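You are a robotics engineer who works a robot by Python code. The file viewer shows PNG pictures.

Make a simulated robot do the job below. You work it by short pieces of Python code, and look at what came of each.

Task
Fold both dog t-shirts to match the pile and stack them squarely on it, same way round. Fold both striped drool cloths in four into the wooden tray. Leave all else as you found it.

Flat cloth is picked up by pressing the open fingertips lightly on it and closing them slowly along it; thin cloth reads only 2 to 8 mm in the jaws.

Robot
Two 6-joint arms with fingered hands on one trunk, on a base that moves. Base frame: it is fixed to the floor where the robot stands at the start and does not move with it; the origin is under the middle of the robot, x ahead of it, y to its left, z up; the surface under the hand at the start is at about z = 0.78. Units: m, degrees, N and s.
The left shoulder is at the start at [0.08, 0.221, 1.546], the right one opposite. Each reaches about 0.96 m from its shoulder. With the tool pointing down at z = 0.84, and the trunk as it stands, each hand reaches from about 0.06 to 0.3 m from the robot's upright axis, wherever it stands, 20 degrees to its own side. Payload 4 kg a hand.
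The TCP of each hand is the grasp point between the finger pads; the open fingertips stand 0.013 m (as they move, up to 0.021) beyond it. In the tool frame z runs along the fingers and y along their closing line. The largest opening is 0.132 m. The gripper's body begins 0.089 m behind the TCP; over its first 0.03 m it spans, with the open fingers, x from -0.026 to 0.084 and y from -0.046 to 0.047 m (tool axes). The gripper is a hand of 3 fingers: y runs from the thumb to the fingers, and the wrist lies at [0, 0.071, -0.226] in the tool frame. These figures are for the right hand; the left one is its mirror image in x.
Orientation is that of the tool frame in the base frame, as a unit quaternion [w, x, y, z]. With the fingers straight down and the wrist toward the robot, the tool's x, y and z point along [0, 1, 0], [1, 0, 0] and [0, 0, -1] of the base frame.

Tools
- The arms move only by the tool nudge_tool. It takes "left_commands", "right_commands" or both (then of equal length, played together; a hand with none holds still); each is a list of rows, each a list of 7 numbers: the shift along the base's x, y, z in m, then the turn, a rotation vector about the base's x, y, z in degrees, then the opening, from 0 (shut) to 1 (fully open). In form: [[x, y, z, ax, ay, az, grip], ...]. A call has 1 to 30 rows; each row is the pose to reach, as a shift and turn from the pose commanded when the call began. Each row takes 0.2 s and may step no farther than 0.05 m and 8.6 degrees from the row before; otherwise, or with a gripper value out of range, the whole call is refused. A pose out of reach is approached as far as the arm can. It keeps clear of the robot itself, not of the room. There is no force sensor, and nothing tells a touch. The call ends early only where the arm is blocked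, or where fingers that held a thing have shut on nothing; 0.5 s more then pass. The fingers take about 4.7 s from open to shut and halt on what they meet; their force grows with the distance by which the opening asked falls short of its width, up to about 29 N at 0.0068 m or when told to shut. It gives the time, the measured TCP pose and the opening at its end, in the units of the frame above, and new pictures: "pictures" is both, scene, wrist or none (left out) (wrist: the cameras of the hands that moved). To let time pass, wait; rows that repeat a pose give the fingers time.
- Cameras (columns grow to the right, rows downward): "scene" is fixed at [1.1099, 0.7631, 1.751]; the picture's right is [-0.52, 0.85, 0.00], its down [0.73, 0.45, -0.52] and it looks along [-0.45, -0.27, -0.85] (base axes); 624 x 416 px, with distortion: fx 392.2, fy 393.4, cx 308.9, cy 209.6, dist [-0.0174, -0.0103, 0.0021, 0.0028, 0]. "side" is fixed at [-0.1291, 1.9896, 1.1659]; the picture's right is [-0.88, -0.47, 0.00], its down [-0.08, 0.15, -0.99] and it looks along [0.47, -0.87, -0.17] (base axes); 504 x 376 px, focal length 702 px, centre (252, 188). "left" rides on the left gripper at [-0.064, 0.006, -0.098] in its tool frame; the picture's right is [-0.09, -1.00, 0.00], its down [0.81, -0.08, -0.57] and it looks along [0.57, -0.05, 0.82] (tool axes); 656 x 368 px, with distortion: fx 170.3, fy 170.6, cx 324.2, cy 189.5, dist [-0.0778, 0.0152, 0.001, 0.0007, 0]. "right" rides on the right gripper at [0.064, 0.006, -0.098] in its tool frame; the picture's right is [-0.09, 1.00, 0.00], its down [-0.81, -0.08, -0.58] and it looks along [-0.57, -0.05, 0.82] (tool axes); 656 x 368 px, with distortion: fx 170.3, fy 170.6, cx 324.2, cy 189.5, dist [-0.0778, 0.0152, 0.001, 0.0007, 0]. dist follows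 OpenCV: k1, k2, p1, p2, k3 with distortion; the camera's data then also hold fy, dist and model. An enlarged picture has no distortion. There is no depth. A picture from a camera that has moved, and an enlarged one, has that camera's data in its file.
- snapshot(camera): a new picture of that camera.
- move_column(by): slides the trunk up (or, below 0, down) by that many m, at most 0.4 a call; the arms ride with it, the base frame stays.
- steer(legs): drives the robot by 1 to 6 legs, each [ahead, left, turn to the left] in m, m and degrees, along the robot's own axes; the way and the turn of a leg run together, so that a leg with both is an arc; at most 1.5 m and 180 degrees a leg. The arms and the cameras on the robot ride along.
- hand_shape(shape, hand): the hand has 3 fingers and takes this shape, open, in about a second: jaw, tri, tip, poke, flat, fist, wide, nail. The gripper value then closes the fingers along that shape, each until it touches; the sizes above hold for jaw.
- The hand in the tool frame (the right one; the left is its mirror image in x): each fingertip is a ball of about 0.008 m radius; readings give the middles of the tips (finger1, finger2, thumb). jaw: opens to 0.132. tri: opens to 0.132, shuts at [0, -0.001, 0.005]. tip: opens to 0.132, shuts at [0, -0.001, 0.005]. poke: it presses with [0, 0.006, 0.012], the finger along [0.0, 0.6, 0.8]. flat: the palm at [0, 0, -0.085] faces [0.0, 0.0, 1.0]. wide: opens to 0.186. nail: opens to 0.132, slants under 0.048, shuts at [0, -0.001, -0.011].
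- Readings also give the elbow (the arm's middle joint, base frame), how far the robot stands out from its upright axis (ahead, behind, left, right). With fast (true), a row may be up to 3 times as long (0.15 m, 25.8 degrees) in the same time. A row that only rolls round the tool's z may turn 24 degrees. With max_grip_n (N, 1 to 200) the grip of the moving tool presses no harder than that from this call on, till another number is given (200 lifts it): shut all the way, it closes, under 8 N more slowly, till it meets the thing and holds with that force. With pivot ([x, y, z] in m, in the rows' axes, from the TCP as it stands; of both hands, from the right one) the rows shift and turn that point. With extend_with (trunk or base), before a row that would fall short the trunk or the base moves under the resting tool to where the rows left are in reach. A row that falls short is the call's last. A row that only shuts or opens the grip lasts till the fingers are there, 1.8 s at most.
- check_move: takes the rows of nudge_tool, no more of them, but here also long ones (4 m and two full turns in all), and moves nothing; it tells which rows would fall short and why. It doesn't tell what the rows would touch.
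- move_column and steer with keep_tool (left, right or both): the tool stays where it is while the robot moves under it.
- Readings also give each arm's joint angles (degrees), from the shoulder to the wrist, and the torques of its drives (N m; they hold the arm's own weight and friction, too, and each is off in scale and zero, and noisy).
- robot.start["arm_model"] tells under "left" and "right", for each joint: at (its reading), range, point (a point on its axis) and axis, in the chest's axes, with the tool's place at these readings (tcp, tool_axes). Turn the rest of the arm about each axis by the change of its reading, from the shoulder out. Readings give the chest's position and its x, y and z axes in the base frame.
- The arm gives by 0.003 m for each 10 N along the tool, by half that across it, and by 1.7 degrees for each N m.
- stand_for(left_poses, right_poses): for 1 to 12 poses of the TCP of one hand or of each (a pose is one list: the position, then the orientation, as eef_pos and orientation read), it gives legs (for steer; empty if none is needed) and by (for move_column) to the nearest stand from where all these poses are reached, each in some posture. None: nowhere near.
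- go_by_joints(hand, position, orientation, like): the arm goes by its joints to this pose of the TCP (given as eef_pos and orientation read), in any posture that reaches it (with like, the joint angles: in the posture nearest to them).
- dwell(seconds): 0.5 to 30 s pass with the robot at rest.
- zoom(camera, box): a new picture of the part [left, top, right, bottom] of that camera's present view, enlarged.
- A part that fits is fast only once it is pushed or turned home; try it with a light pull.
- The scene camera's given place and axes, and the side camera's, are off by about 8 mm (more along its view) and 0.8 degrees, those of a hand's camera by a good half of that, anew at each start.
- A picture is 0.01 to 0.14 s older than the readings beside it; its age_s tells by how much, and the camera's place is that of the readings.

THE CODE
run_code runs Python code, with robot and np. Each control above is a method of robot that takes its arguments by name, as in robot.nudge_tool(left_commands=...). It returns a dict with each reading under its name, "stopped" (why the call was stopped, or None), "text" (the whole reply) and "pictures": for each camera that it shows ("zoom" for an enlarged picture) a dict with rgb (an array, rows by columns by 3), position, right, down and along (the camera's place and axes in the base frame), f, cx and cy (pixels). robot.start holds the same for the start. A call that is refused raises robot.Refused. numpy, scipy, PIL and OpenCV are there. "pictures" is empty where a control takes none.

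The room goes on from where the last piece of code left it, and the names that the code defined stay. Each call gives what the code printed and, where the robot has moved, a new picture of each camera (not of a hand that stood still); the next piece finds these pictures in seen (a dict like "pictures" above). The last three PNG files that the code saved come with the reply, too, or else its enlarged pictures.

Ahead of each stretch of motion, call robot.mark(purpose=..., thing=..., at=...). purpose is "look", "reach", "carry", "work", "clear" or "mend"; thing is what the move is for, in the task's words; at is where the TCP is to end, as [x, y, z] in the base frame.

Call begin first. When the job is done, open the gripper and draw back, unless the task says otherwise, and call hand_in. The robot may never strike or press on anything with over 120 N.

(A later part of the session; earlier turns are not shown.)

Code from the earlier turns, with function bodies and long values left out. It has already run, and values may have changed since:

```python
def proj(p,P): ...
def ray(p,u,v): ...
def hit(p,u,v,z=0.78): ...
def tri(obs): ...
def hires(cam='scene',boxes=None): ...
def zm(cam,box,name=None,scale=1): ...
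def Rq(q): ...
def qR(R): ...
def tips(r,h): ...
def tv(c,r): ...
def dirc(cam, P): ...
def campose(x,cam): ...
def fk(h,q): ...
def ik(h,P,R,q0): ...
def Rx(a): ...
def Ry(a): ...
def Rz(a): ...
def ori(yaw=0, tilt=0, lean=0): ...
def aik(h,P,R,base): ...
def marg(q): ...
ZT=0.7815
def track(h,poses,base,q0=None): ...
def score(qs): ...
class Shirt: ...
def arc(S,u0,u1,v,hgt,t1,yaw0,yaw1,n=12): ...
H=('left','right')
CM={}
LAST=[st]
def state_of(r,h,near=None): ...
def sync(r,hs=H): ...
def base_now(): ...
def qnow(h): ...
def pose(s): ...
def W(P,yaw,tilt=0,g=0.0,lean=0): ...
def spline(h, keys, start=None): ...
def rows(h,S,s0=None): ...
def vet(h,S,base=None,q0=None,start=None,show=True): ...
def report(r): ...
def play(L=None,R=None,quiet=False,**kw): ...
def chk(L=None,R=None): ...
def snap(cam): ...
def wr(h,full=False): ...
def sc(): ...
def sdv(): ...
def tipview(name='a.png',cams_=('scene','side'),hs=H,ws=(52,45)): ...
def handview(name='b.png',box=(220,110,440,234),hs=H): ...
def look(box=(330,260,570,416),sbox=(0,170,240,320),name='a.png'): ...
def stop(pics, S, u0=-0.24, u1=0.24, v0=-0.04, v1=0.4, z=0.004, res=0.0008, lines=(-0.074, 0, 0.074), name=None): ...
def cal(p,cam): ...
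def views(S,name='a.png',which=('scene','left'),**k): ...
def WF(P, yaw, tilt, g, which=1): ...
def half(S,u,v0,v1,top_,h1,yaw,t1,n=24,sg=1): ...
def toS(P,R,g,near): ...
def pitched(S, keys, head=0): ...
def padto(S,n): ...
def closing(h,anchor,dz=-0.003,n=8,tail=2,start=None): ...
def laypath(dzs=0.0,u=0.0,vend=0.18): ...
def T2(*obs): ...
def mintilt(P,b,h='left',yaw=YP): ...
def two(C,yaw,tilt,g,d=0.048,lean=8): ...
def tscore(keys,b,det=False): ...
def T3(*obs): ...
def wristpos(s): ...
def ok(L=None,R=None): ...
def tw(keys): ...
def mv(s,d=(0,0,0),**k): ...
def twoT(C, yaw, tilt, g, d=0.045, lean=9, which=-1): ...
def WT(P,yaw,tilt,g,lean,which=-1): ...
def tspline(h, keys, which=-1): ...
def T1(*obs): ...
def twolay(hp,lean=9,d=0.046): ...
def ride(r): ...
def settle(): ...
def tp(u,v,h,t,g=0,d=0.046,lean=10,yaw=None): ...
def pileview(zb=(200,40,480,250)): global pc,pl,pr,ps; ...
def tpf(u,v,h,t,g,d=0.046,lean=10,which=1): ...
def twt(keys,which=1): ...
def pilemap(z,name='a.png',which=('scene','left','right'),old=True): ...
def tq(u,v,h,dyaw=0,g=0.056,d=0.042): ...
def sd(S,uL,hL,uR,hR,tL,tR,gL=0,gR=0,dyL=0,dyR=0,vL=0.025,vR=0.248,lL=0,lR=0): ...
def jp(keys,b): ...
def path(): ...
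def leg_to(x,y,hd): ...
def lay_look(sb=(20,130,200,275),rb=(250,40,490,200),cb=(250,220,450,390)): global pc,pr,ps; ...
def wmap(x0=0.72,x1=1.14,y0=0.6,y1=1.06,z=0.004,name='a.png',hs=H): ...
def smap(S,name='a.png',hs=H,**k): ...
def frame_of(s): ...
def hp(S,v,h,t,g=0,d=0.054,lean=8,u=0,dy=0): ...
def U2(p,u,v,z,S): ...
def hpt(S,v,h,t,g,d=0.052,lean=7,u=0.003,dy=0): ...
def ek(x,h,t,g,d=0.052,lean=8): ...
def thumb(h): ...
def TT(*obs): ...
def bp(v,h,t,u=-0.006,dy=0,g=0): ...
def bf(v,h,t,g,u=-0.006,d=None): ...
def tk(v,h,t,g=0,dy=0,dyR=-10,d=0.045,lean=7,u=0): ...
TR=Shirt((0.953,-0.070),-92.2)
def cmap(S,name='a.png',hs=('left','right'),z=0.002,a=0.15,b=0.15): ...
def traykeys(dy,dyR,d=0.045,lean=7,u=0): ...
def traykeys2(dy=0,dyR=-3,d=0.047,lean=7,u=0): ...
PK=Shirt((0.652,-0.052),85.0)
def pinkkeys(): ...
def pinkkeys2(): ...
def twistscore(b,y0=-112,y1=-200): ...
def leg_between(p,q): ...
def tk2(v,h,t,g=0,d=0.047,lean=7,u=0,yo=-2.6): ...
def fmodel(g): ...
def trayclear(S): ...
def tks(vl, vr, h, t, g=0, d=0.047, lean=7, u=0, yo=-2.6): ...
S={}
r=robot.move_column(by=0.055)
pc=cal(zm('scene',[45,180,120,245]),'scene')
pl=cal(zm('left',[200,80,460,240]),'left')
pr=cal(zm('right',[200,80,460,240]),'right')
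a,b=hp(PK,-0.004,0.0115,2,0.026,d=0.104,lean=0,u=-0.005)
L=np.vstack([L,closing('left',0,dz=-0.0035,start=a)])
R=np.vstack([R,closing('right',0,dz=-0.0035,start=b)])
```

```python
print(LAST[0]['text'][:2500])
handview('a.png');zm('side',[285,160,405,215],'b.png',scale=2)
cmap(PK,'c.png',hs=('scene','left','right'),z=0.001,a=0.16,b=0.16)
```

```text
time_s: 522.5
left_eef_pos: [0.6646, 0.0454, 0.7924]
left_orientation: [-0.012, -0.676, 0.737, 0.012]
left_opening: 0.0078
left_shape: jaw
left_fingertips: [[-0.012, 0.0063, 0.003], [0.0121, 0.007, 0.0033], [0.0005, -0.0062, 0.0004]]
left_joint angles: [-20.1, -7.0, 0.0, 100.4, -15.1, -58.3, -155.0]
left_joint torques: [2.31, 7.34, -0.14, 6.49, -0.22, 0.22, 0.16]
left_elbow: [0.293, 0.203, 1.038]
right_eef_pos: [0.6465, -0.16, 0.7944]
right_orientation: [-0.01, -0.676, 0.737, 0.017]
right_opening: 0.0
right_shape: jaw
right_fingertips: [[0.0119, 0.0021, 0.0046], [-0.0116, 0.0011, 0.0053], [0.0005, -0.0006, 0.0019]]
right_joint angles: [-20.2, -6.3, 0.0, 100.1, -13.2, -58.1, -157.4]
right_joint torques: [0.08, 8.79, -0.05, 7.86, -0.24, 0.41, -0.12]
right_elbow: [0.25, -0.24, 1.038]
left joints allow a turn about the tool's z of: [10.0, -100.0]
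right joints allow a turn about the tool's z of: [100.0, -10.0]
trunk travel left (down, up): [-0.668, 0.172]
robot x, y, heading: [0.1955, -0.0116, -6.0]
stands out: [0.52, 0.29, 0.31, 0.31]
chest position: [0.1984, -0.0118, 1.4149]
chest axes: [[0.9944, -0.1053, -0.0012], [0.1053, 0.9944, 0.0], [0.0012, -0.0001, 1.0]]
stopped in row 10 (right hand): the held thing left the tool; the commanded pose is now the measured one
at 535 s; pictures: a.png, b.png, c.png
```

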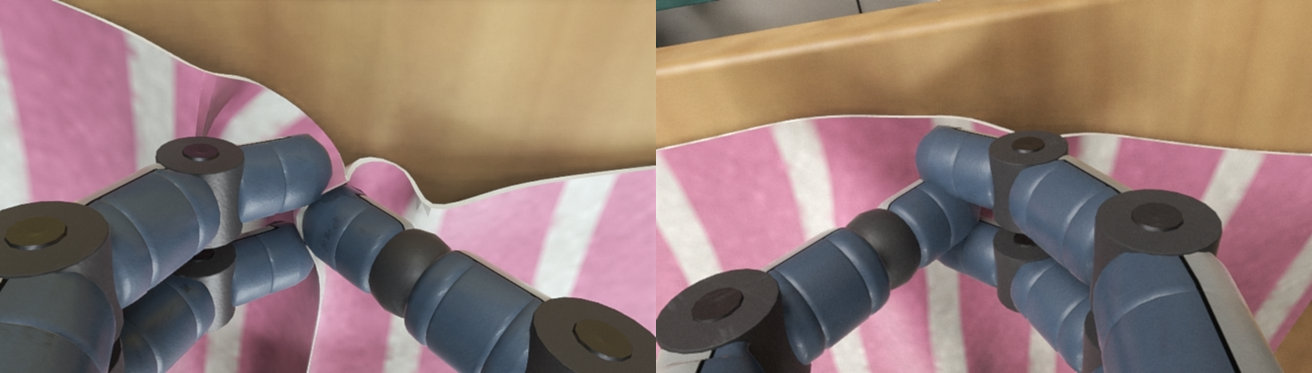

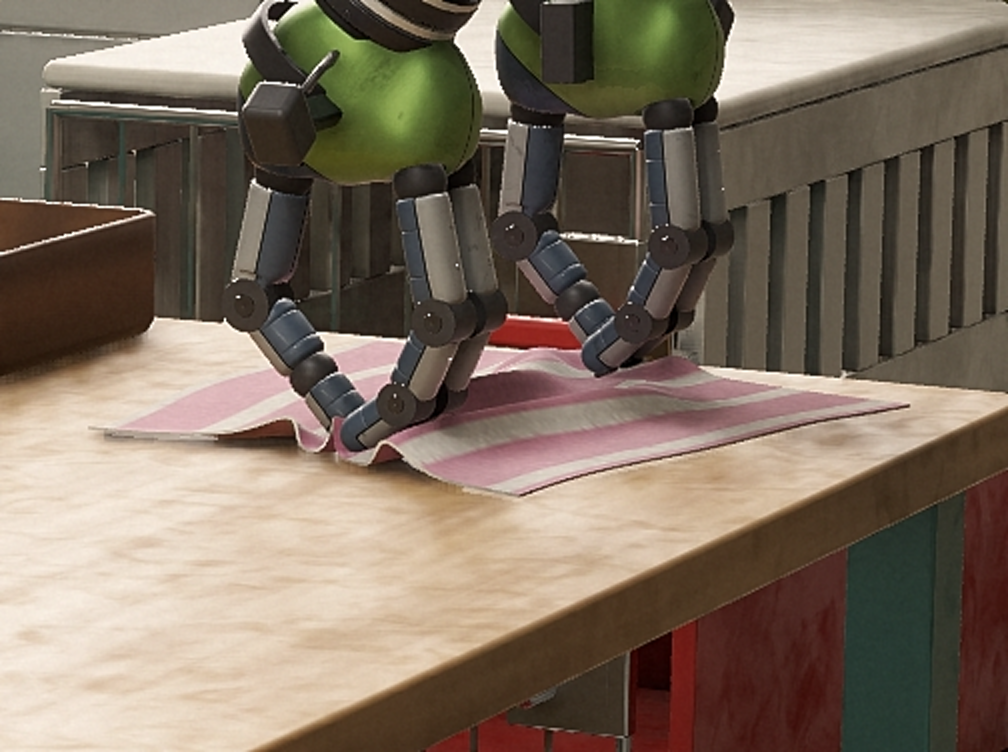

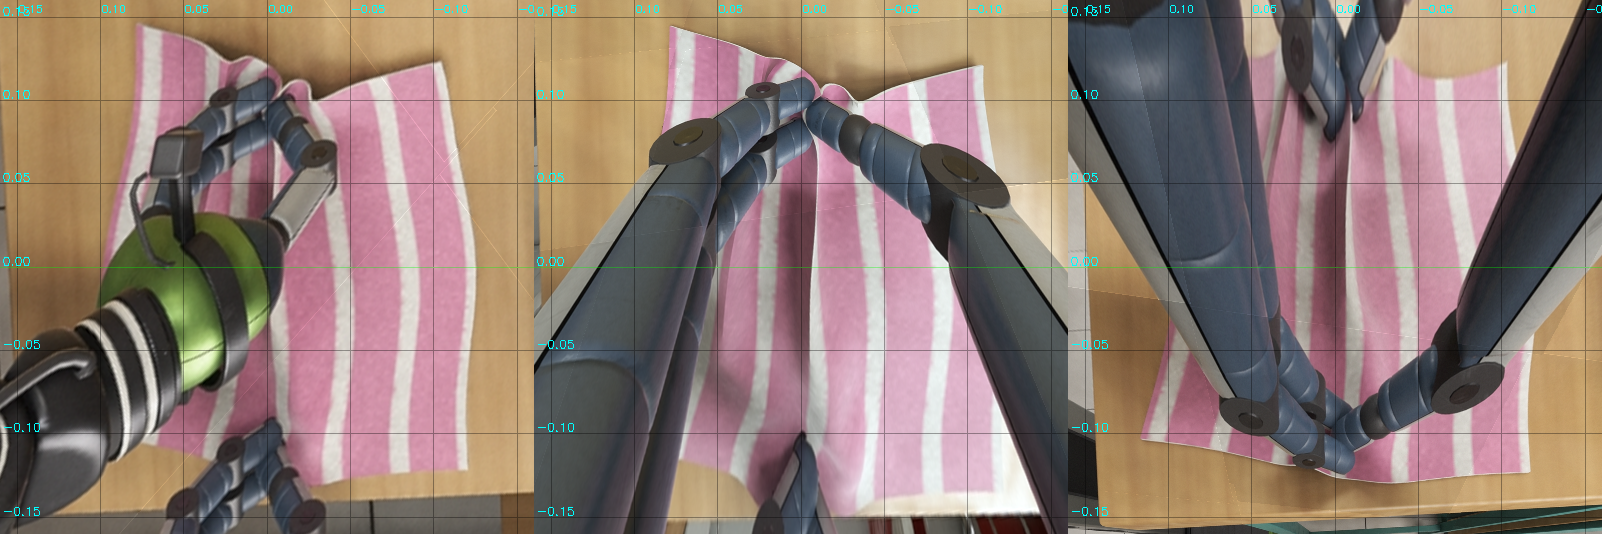

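```python
CM['left'][6]=0.0;CM['right'][6]=0.0
robot.mark(purpose='mend',thing='pink drool cloth',at=list(PK.P(-0.109,-0.001,0.0115)))
_,b=hp(PK,-0.001,0.0112,2,0.036,d=0.104,lean=0,u=-0.005)
R=spline('right',[(2,mv(CM['right'],(0,0,0.010))),(9,mv(b,(0,0,0.013))),(14,b),(15,b)])
vet('right',R);ok(None,R);play(None,R)
R=closing('right',0,dz=-0.0035,n=11);play(None,R)
handview('a.png');zm('side',[285,160,405,215],'b.png',scale=2)
```

```text
right step 0.005 0.1 margin [ 86.  59.  45. 150.  55.  14.] min|q5| 57.0 dq 1.0 end [ -21.   -6.  100.  -14.  -57. -157.]
left [0.6644 0.0455 0.7925] [-1.849e+02  1.900e+00  1.000e-01] err [-0.2  0.1  0.1] open 0.0078 tipz [ 0.0005 -0.      0.0024] q [-20.1, -7.0, 0.0, 100.4, -15.1, -58.2, -154.9]
right [ 0.6441 -0.161   0.7951] [ 1.751e+02  1.500e+00 -1.000e-01] err [ 0.6 -0.3  2.4] open 0.0358 tipz [0.0018 0.0003 0.0003] q [-20.5, -6.9, 0.0, 100.6, -14.1, -57.7, -156.8]
t 540.4 base [0.1955, -0.0116, -6.1] cz 1.4152 stopped None
left [0.6644 0.0456 0.7925] [-1.849e+02  1.900e+00  1.000e-01] err [-0.2  0.2  0.1] open 0.0077 tipz [ 0.0005 -0.      0.0024] q [-20.1, -6.9, 0.0, 100.3, -15.0, -58.2, -155.0]
right [ 0.644  -0.1605  0.7926] [ 1.751e+02  1.800e+00 -1.000e-01] err [0.5 0.2 3.4] open 0.0083 tipz [ 0.     -0.0003  0.0026] q [-20.5, -6.7, 0.0, 100.1, -14.1, -57.6, -156.8]
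t 544.2 base [0.1955, -0.0115, -6.0] cz 1.4151 stopped None
at 544 s; pictures: scene, right, side, a.png, b.png
```

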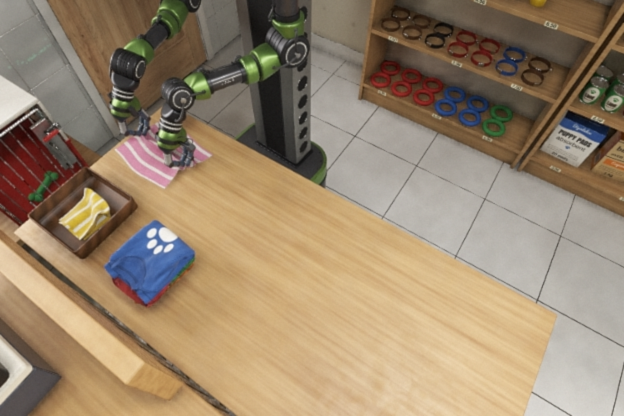

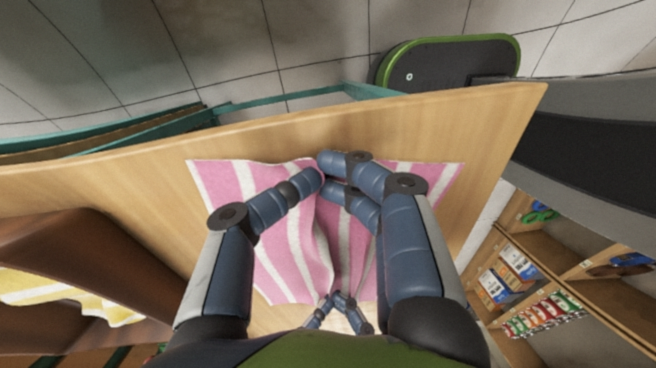

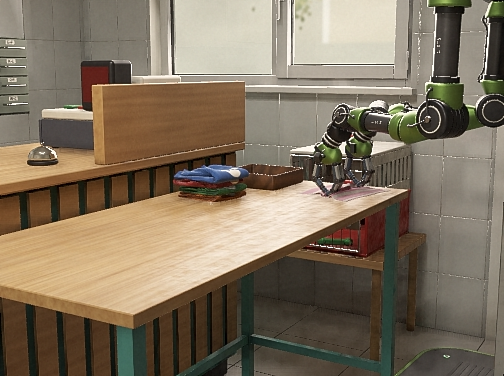

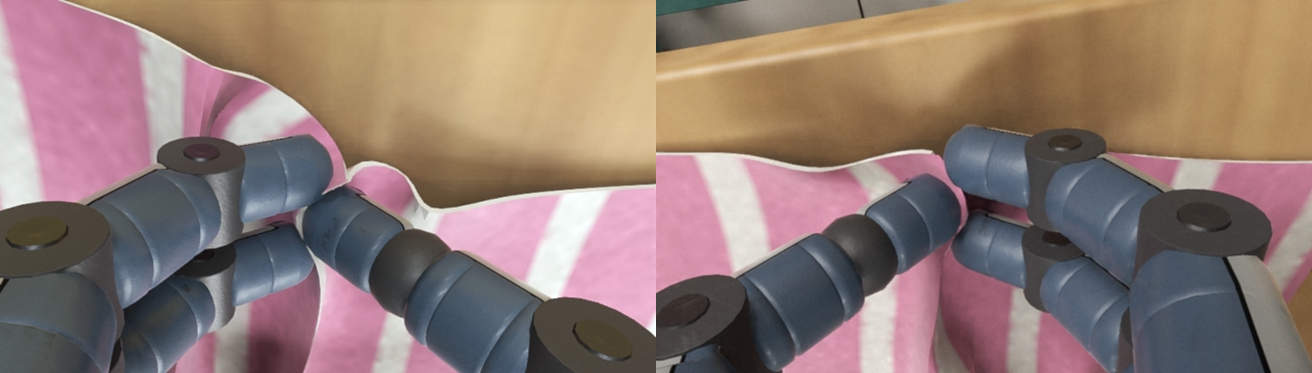

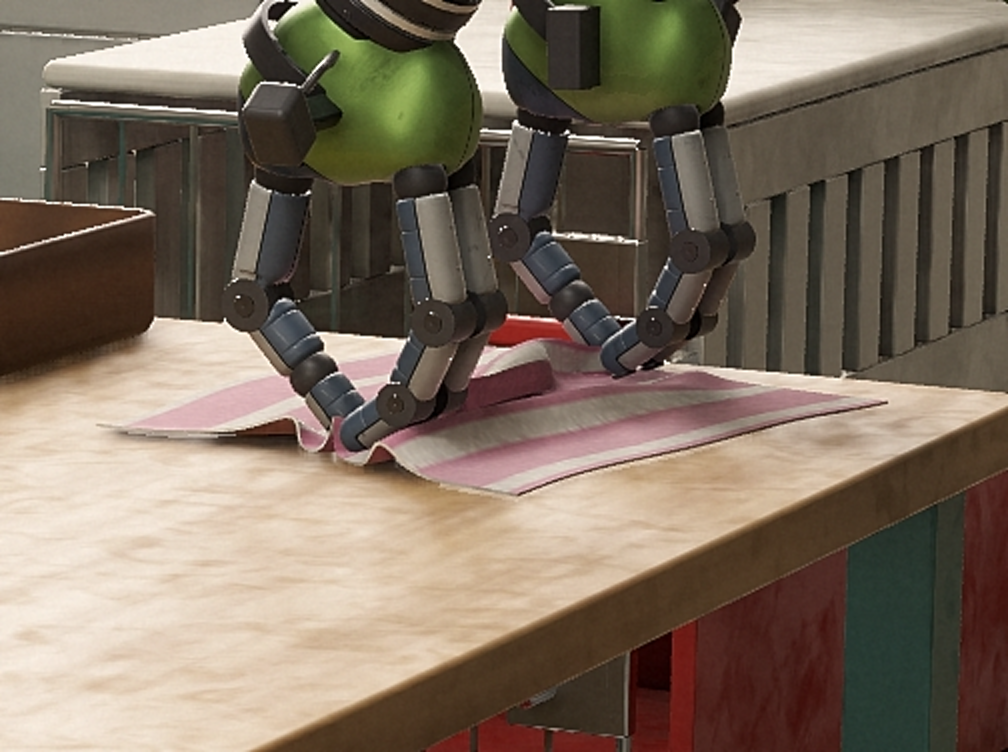

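```python
robot.mark(purpose='work',thing='pink drool cloth',at=list(PK.P(0.099,0.052,0.028)))
def pk(v,h,t,g=0,d=0.104): return hp(PK,v,h,t,g,d=d,lean=0,u=-0.005)
L,R=tw([(7,pk(-0.003,0.05,0)),(14,pk(-0.008,0.115,-18)),(23,pk(-0.04,0.132,-46))])
vet('left',L);vet('right',R);ok(L,R);play(L,R)
handview('a.png',box=(200,60,460,230));zm('side',[275,130,395,215],'b.png',scale=2);zm('scene',[95,100,225,205],'c.png')
```

```text
left step 0.011 4.1 margin [77. 44. 27. 82. 53. 16.] min|q5| 31.0 dq 9.0 end [-30. -22. 113. -82. -31. -97.]
right step 0.011 4.1 margin [78. 44. 27. 83. 53. 14.] min|q5| 29.0 dq 9.0 end [-29. -22. 112. -81. -29. -98.]
left [0.7002 0.0432 0.9132] [-184.9  -46.    -0.2] err [-0.3  0.1 -0.3] open 0.0072 tipz [0.1182 0.1163 0.1276] q [-30.1, -22.4, 0.0, 113.0, -81.5, -31.4, -97.7]
right [ 0.6817 -0.1639  0.9132] [ 1.75e+02 -4.61e+01  1.00e-01] err [-0.6  0.2 -0.3] open 0.007 tipz [0.1166 0.1162 0.1264] q [-29.5, -22.1, 0.0, 112.7, -80.7, -28.8, -98.5]
t 549.5 base [0.1955, -0.0116, -6.0] cz 1.4151 stopped None
at 550 s; pictures: scene, right, left, side, a.png, b.png, c.png
```

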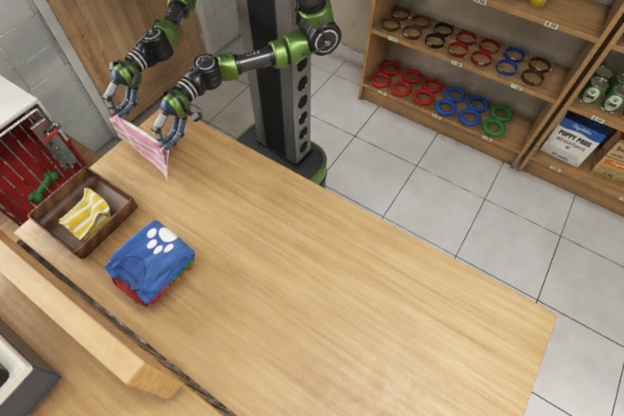

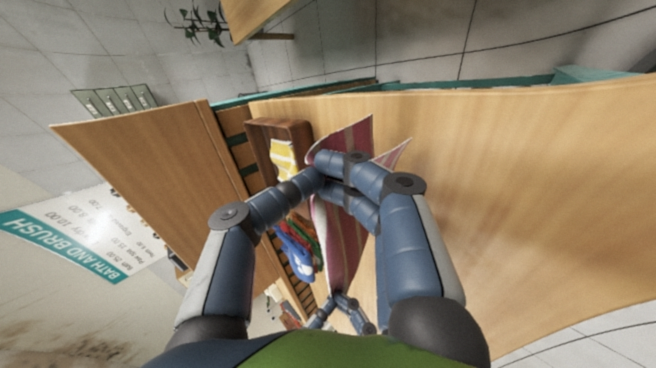

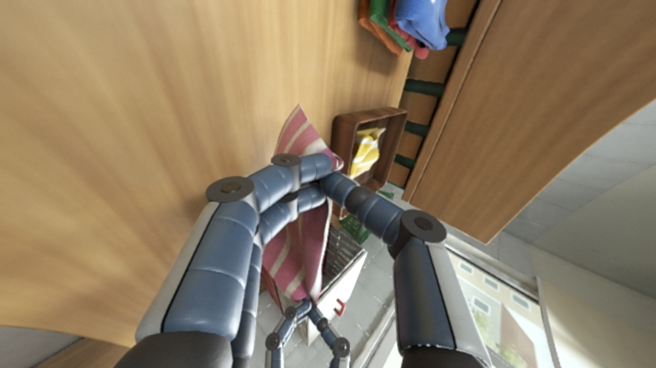

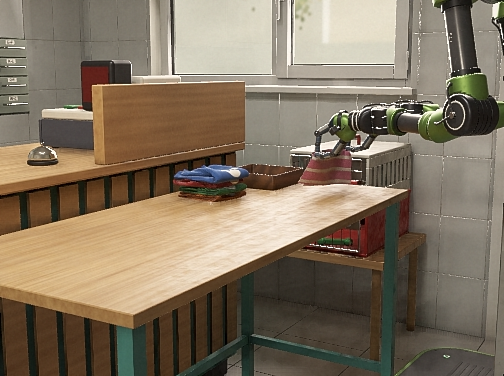

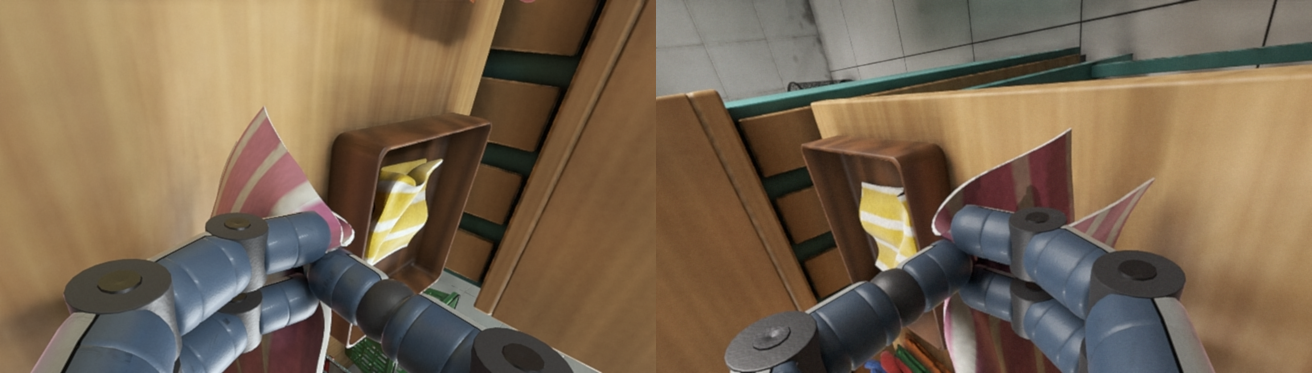

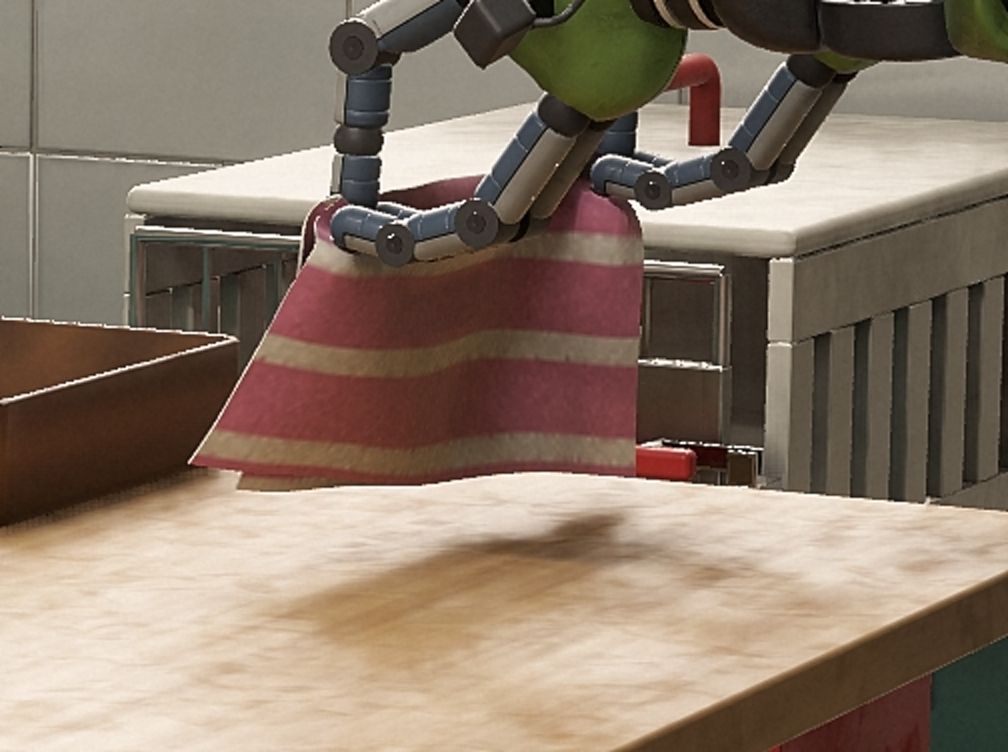

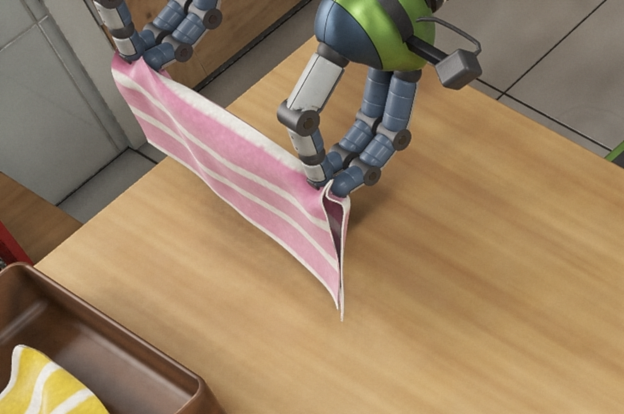

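```python
pl=cal(zm('left',[200,60,460,230]),'left');pr=cal(zm('right',[200,60,460,230]),'right');ps=cal(zm('side',[275,130,395,215]),'side');pc=cal(zm('scene',[95,100,225,205]),'scene')
for n,obs in [('near-left',[(pl,264,106),(ps,190/2,463/2),(pc,342,321)]),('far-left',[(ps,237/2,490/2),(pc,337,309)]),('near-right',[(pr,1154-656,179),(ps,636/2,476/2)]),('far-right',[(pr,1071-656,128),(pc,148,140)])]:
    X,e=tri(obs);print(n,np.round(PK.uv(X),3),round(X[2]-ZT,3),np.round(e,4))
zm('right',[290,90,430,200],'a.png')
```

```text
near-left [ 0.131 -0.093] 0.038 [0.0006 0.001  0.0014]
far-left [ 0.111 -0.084] 0.027 [0.0007 0.0007]
near-right [-0.104 -0.028] 0.008 [0.0016 0.0016]
far-right [-0.13  -0.062] 0.036 [0.0004 0.0004]
at 550 s; pictures: a.png
```

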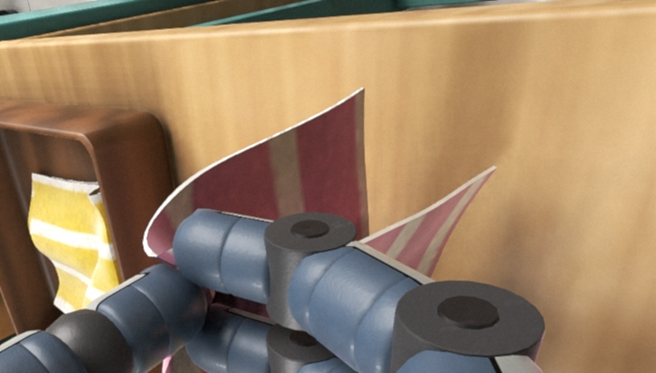

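```python
def pk2(vl,vr,hl,hr,tl,tr_,g=0,d=0.1035):
    an=np.degrees(np.arcsin((vl-vr)/(2*d)));dd=d*np.cos(np.radians(an))
    return W(PK.P(-0.005+dd,vl,hl),175+an*0.6-360,tl,g,0),W(PK.P(-0.005-dd,vr,hr),175+an*0.6,tr_,g,0)
L,R=tw([(4,pk2(-0.036,-0.036,0.121,0.121,-46,-46)),(9,pk2(-0.020,-0.016,0.108,0.114,-48,-46)),(15,pk2(-0.012,-0.008,0.088,0.092,-50,-44))])
vet('left',L);vet('right',R);ok(L,R);play(L,R)
handview('a.png',box=(200,60,460,230));zm('side',[275,140,395,225],'b.png',scale=2);zm('scene',[95,100,225,205],'c.png')
```

```text
left step 0.005 0.6 margin [73. 41. 34. 59. 79. 75.] min|q5| 31.0 dq 3.0 end [ -34.  -25.  105. -105.  -36.  -71.]
right step 0.005 0.5 margin [73. 41. 35. 75. 82. 74.] min|q5| 29.0 dq 1.0 end [-34. -25. 109. -88. -33. -88.]
left [0.6724 0.0448 0.8689] [-1.856e+02 -4.990e+01  1.000e-01] err [-0.1 -0.3 -0.6] open 0.007 tipz [0.0737 0.0719 0.0835] q [-34.6, -25.1, 0.0, 104.7, -104.3, -36.4, -72.3]
right [ 0.6505 -0.1606  0.8733] [174.7 -44.2   0. ] err [-0.   0.2 -0.2] open 0.007 tipz [0.0768 0.0764 0.0864] q [-33.6, -24.7, 0.0, 108.8, -88.5, -32.9, -88.1]
t 553.4 base [0.1955, -0.0116, -6.0] cz 1.4151 stopped None
at 553 s; pictures: scene, right, left, side, a.png, b.png, c.png
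```

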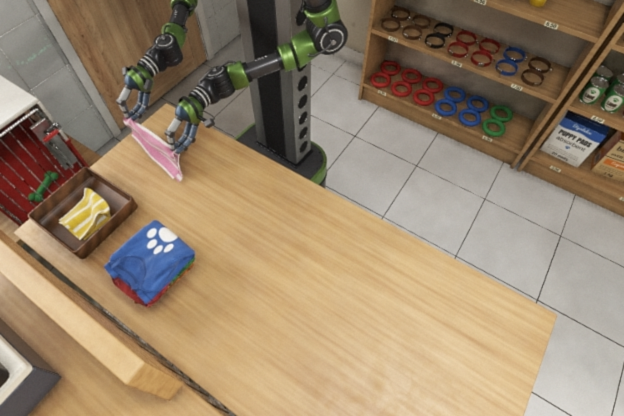

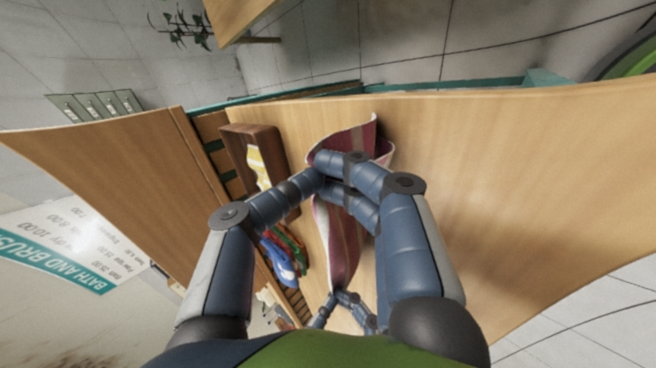

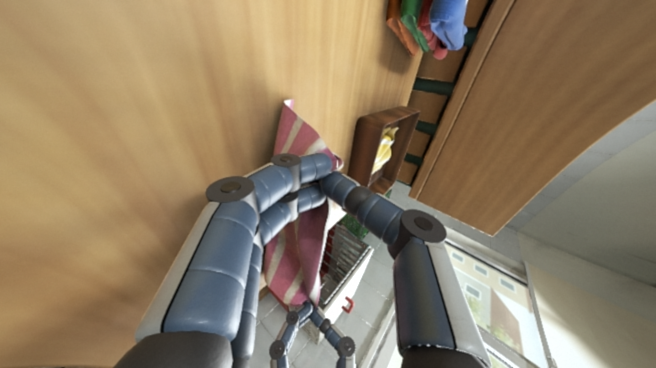

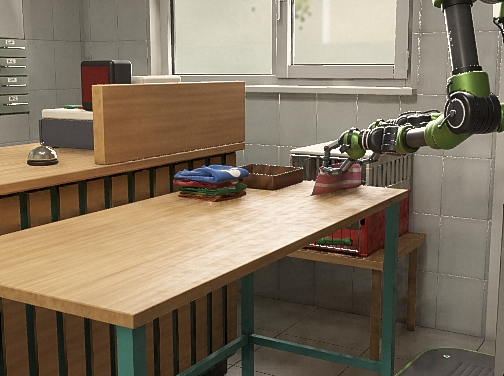

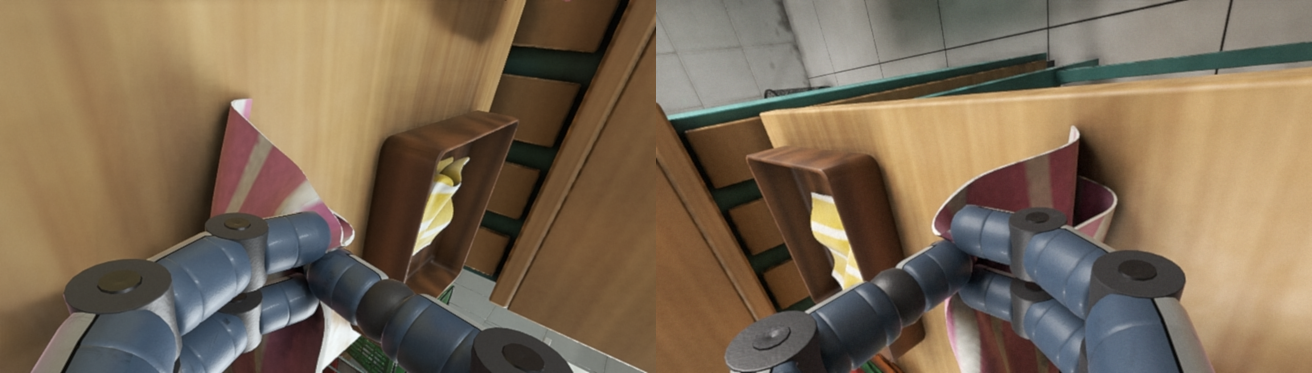

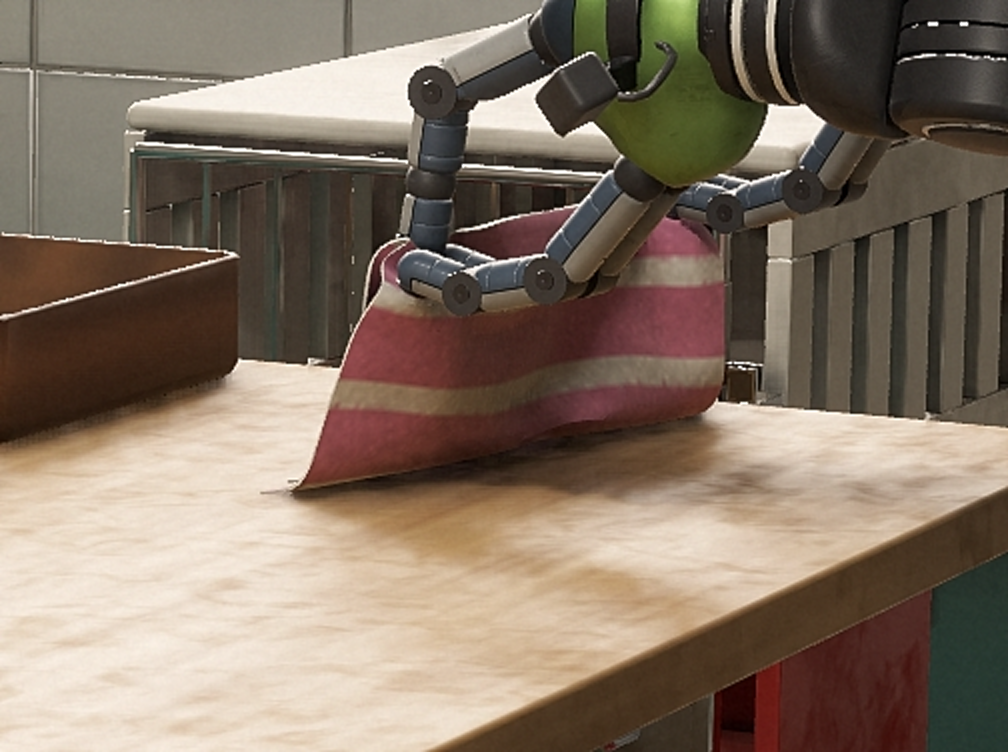

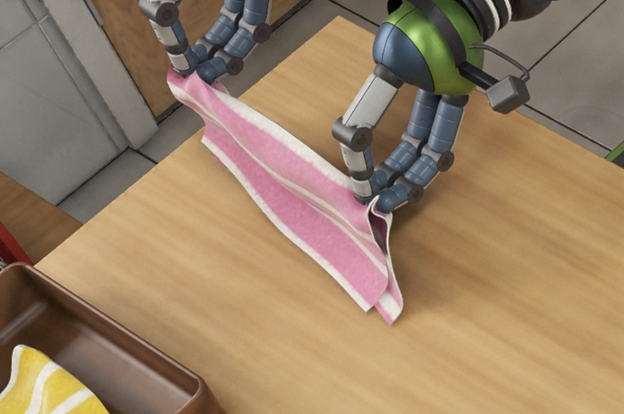

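```python
pc=cal(zm('scene',[95,100,225,205]),'scene')
for n,uv in [('bottom-left',(392,324)),('top-left',(367,312)),('top-right',(202,141)),('top-mid',(275,222))]:
    print(n,np.round(PK.uv(hit(pc,*uv,ZT+0.002)),3))
zm('right',[310,90,430,180],'a.png')
```

```text
bottom-left [ 0.137 -0.061]
top-left [ 0.113 -0.065]
top-right [-0.128 -0.024]
top-mid [-0.013 -0.047]
at 553 s; pictures: a.png
```

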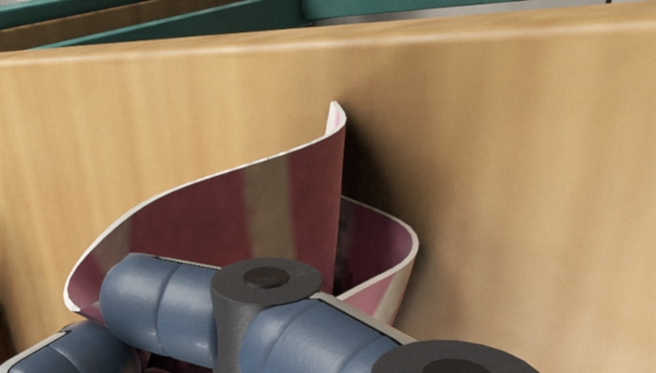

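```python
L,R=tw([(7,pk2(0.014,0.032,0.066,0.068,-49,-42)),(15,pk2(0.044,0.070,0.029,0.029,-46,-36))])
vet('left',L);vet('right',R);ok(L,R);play(L,R)
handview('a.png',box=(170,60,490,250));zm('side',[295,150,405,215],'b.png',scale=2)
cmap(PK,'c.png',hs=('scene','left','right'),z=0.003,a=0.17,b=0.12)
```

```text
left step 0.008 0.6 margin [ 67.  37.  42.  54.  75. 101.] min|q5| 36.0 dq 1.0 end [ -40.  -29.   99. -110.  -40.  -62.]
right step 0.009 1.1 margin [60. 37. 38. 75. 66. 84.] min|q5| 33.0 dq 2.0 end [-47. -29. 105. -83. -49. -84.]
left [0.6161 0.0495 0.8102] [-1.892e+02 -4.600e+01 -1.000e-01] err [-0.6  0.4 -0.3] open 0.007 tipz [0.0152 0.0133 0.0246] q [-41.3, -29.2, 0.0, 99.1, -108.4, -40.5, -63.4]
right [ 0.5735 -0.1528  0.8097] [ 1.708e+02 -3.620e+01 -1.000e-01] err [ 0.6  0.4 -0.8] open 0.007 tipz [0.0136 0.0132 0.0224] q [-47.6, -28.7, 0.0, 105.0, -83.4, -49.3, -83.6]
t 556.9 base [0.1955, -0.0116, -6.0] cz 1.4151 stopped None
at 557 s; pictures: scene, right, left, side, a.png, b.png, c.png
```

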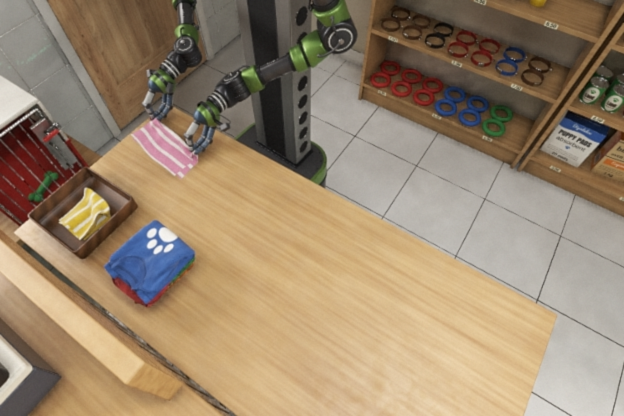

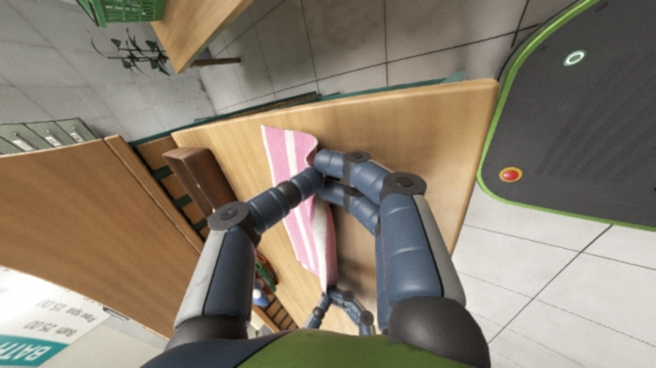

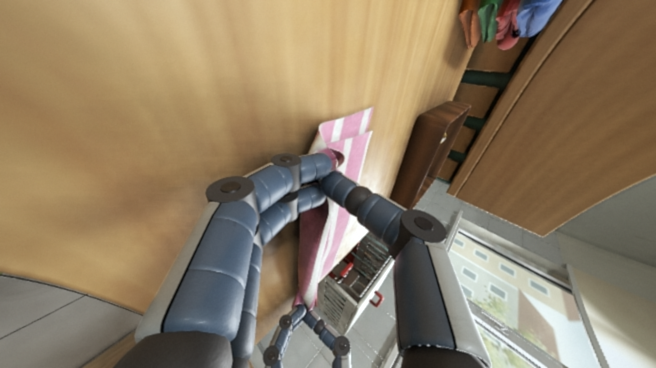

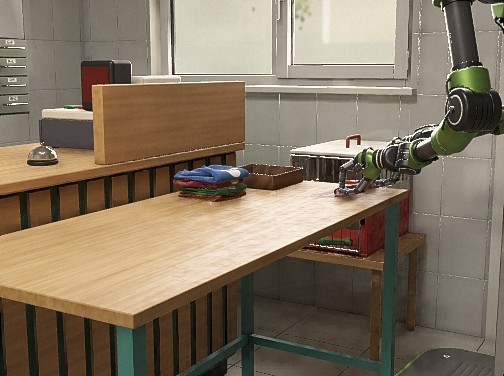

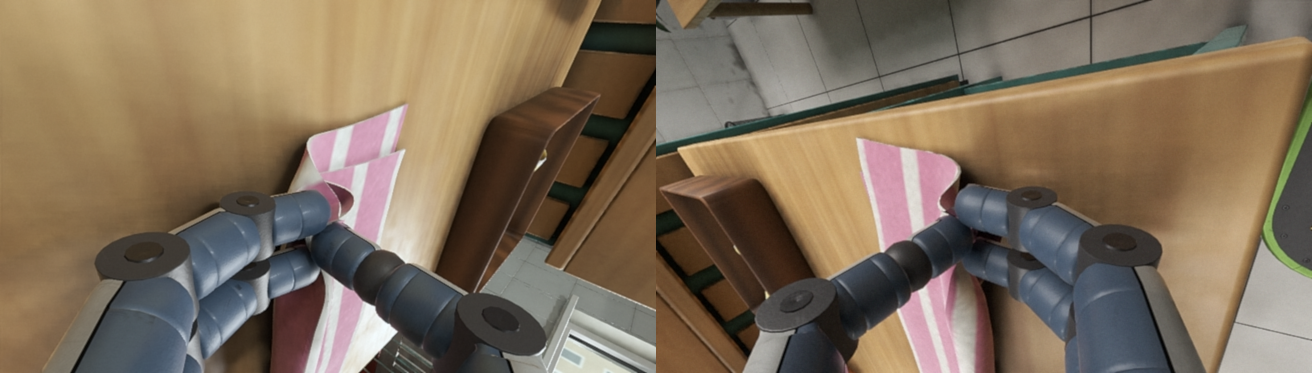

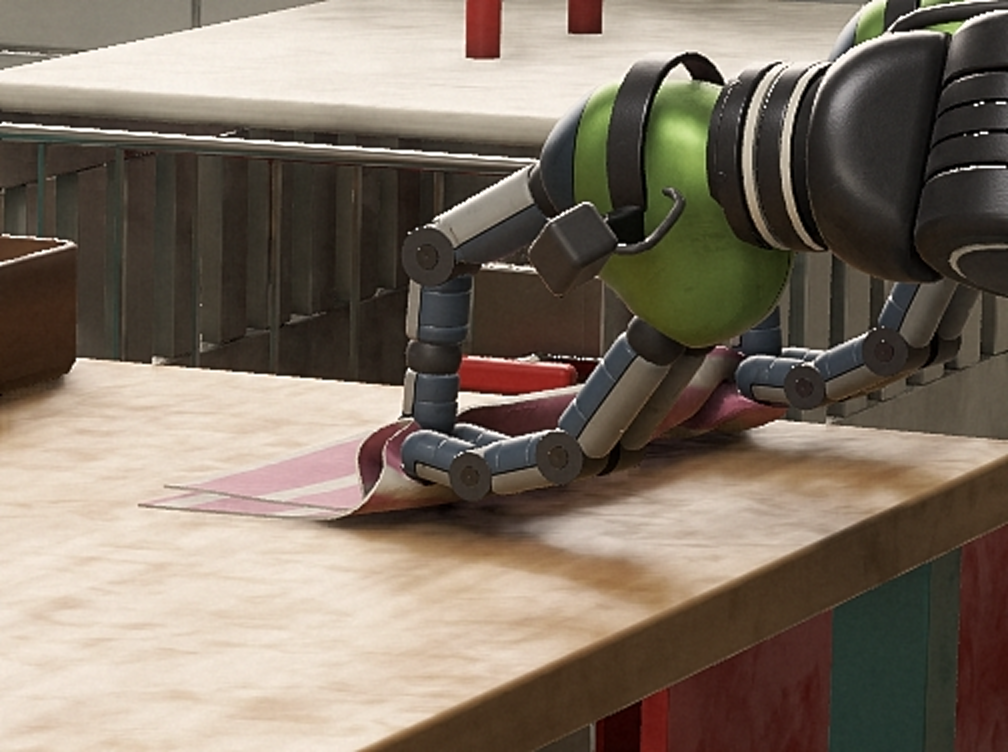

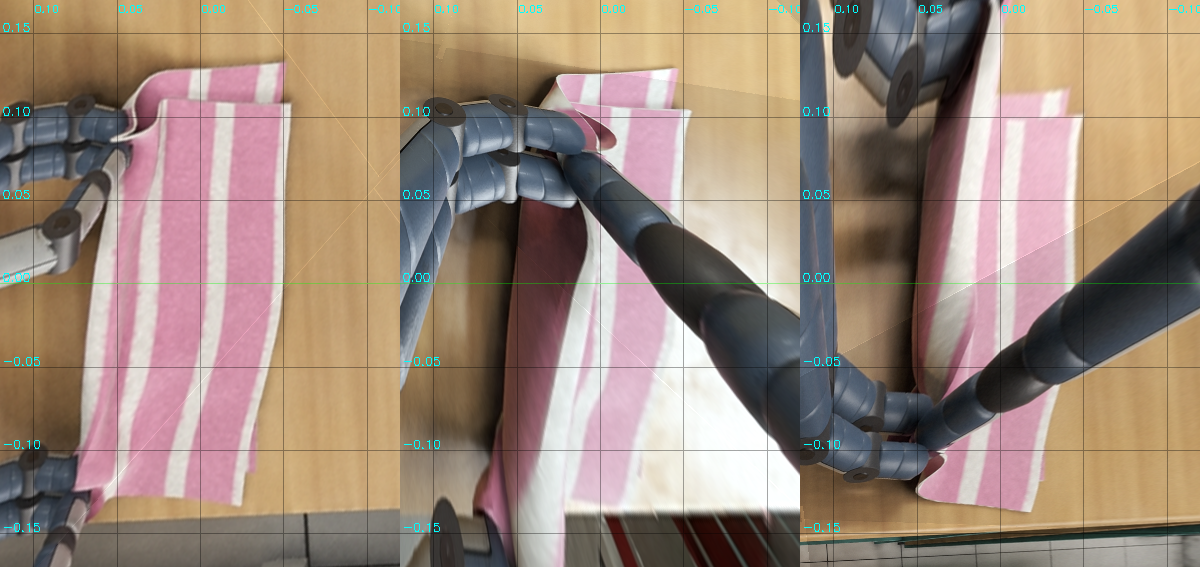

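```python
robot.mark(purpose='clear',thing='pink drool cloth',at=list(CM['left'][:3]))
S={}
for h in H:
    s=CM[h];S[h]=tspline(h,[(8,W(thumb(h)+[-0.002,0,-0.003],s[3],-16,0.03,0))]);vet(h,S[h])
ok(S['left'],S['right']);play(S['left'],S['right'])
handview('a.png',box=(170,60,490,250));zm('side',[295,150,405,215],'b.png',scale=2)
cmap(PK,'c.png',hs=('scene','left','right'),z=0.003,a=0.17,b=0.12)
```

```text
left step 0.003 5.5 margin [67. 37. 35. 54. 75. 37.] min|q5| 32.0 dq 15.0 end [ -30.  -25.  112.  -36.  -40. -135.]
right step 0.003 3.7 margin [60. 37. 34. 81. 66. 53.] min|q5| 47.0 dq 7.0 end [ -38.  -26.  113.  -47.  -49. -119.]
left [0.6    0.0516 0.8078] [-189.4  -16.     0.2] err [ 0.   0.  -0.4] open 0.0293 tipz [0.0072 0.0059 0.0215] q [-30.4, -25.4, 0.0, 112.6, -35.9, -40.1, -135.0]
right [ 0.5569 -0.1506  0.8055] [170.4 -16.3  -0.2] err [ 0.3  0.2 -1.1] open 0.0302 tipz [0.0049 0.0049 0.0193] q [-38.4, -26.5, 0.0, 112.7, -47.2, -48.9, -118.2]
t 559.0 base [0.1955, -0.0116, -6.0] cz 1.4151 stopped None
at 559 s; pictures: scene, right, left, side, a.png, b.png, c.png
```

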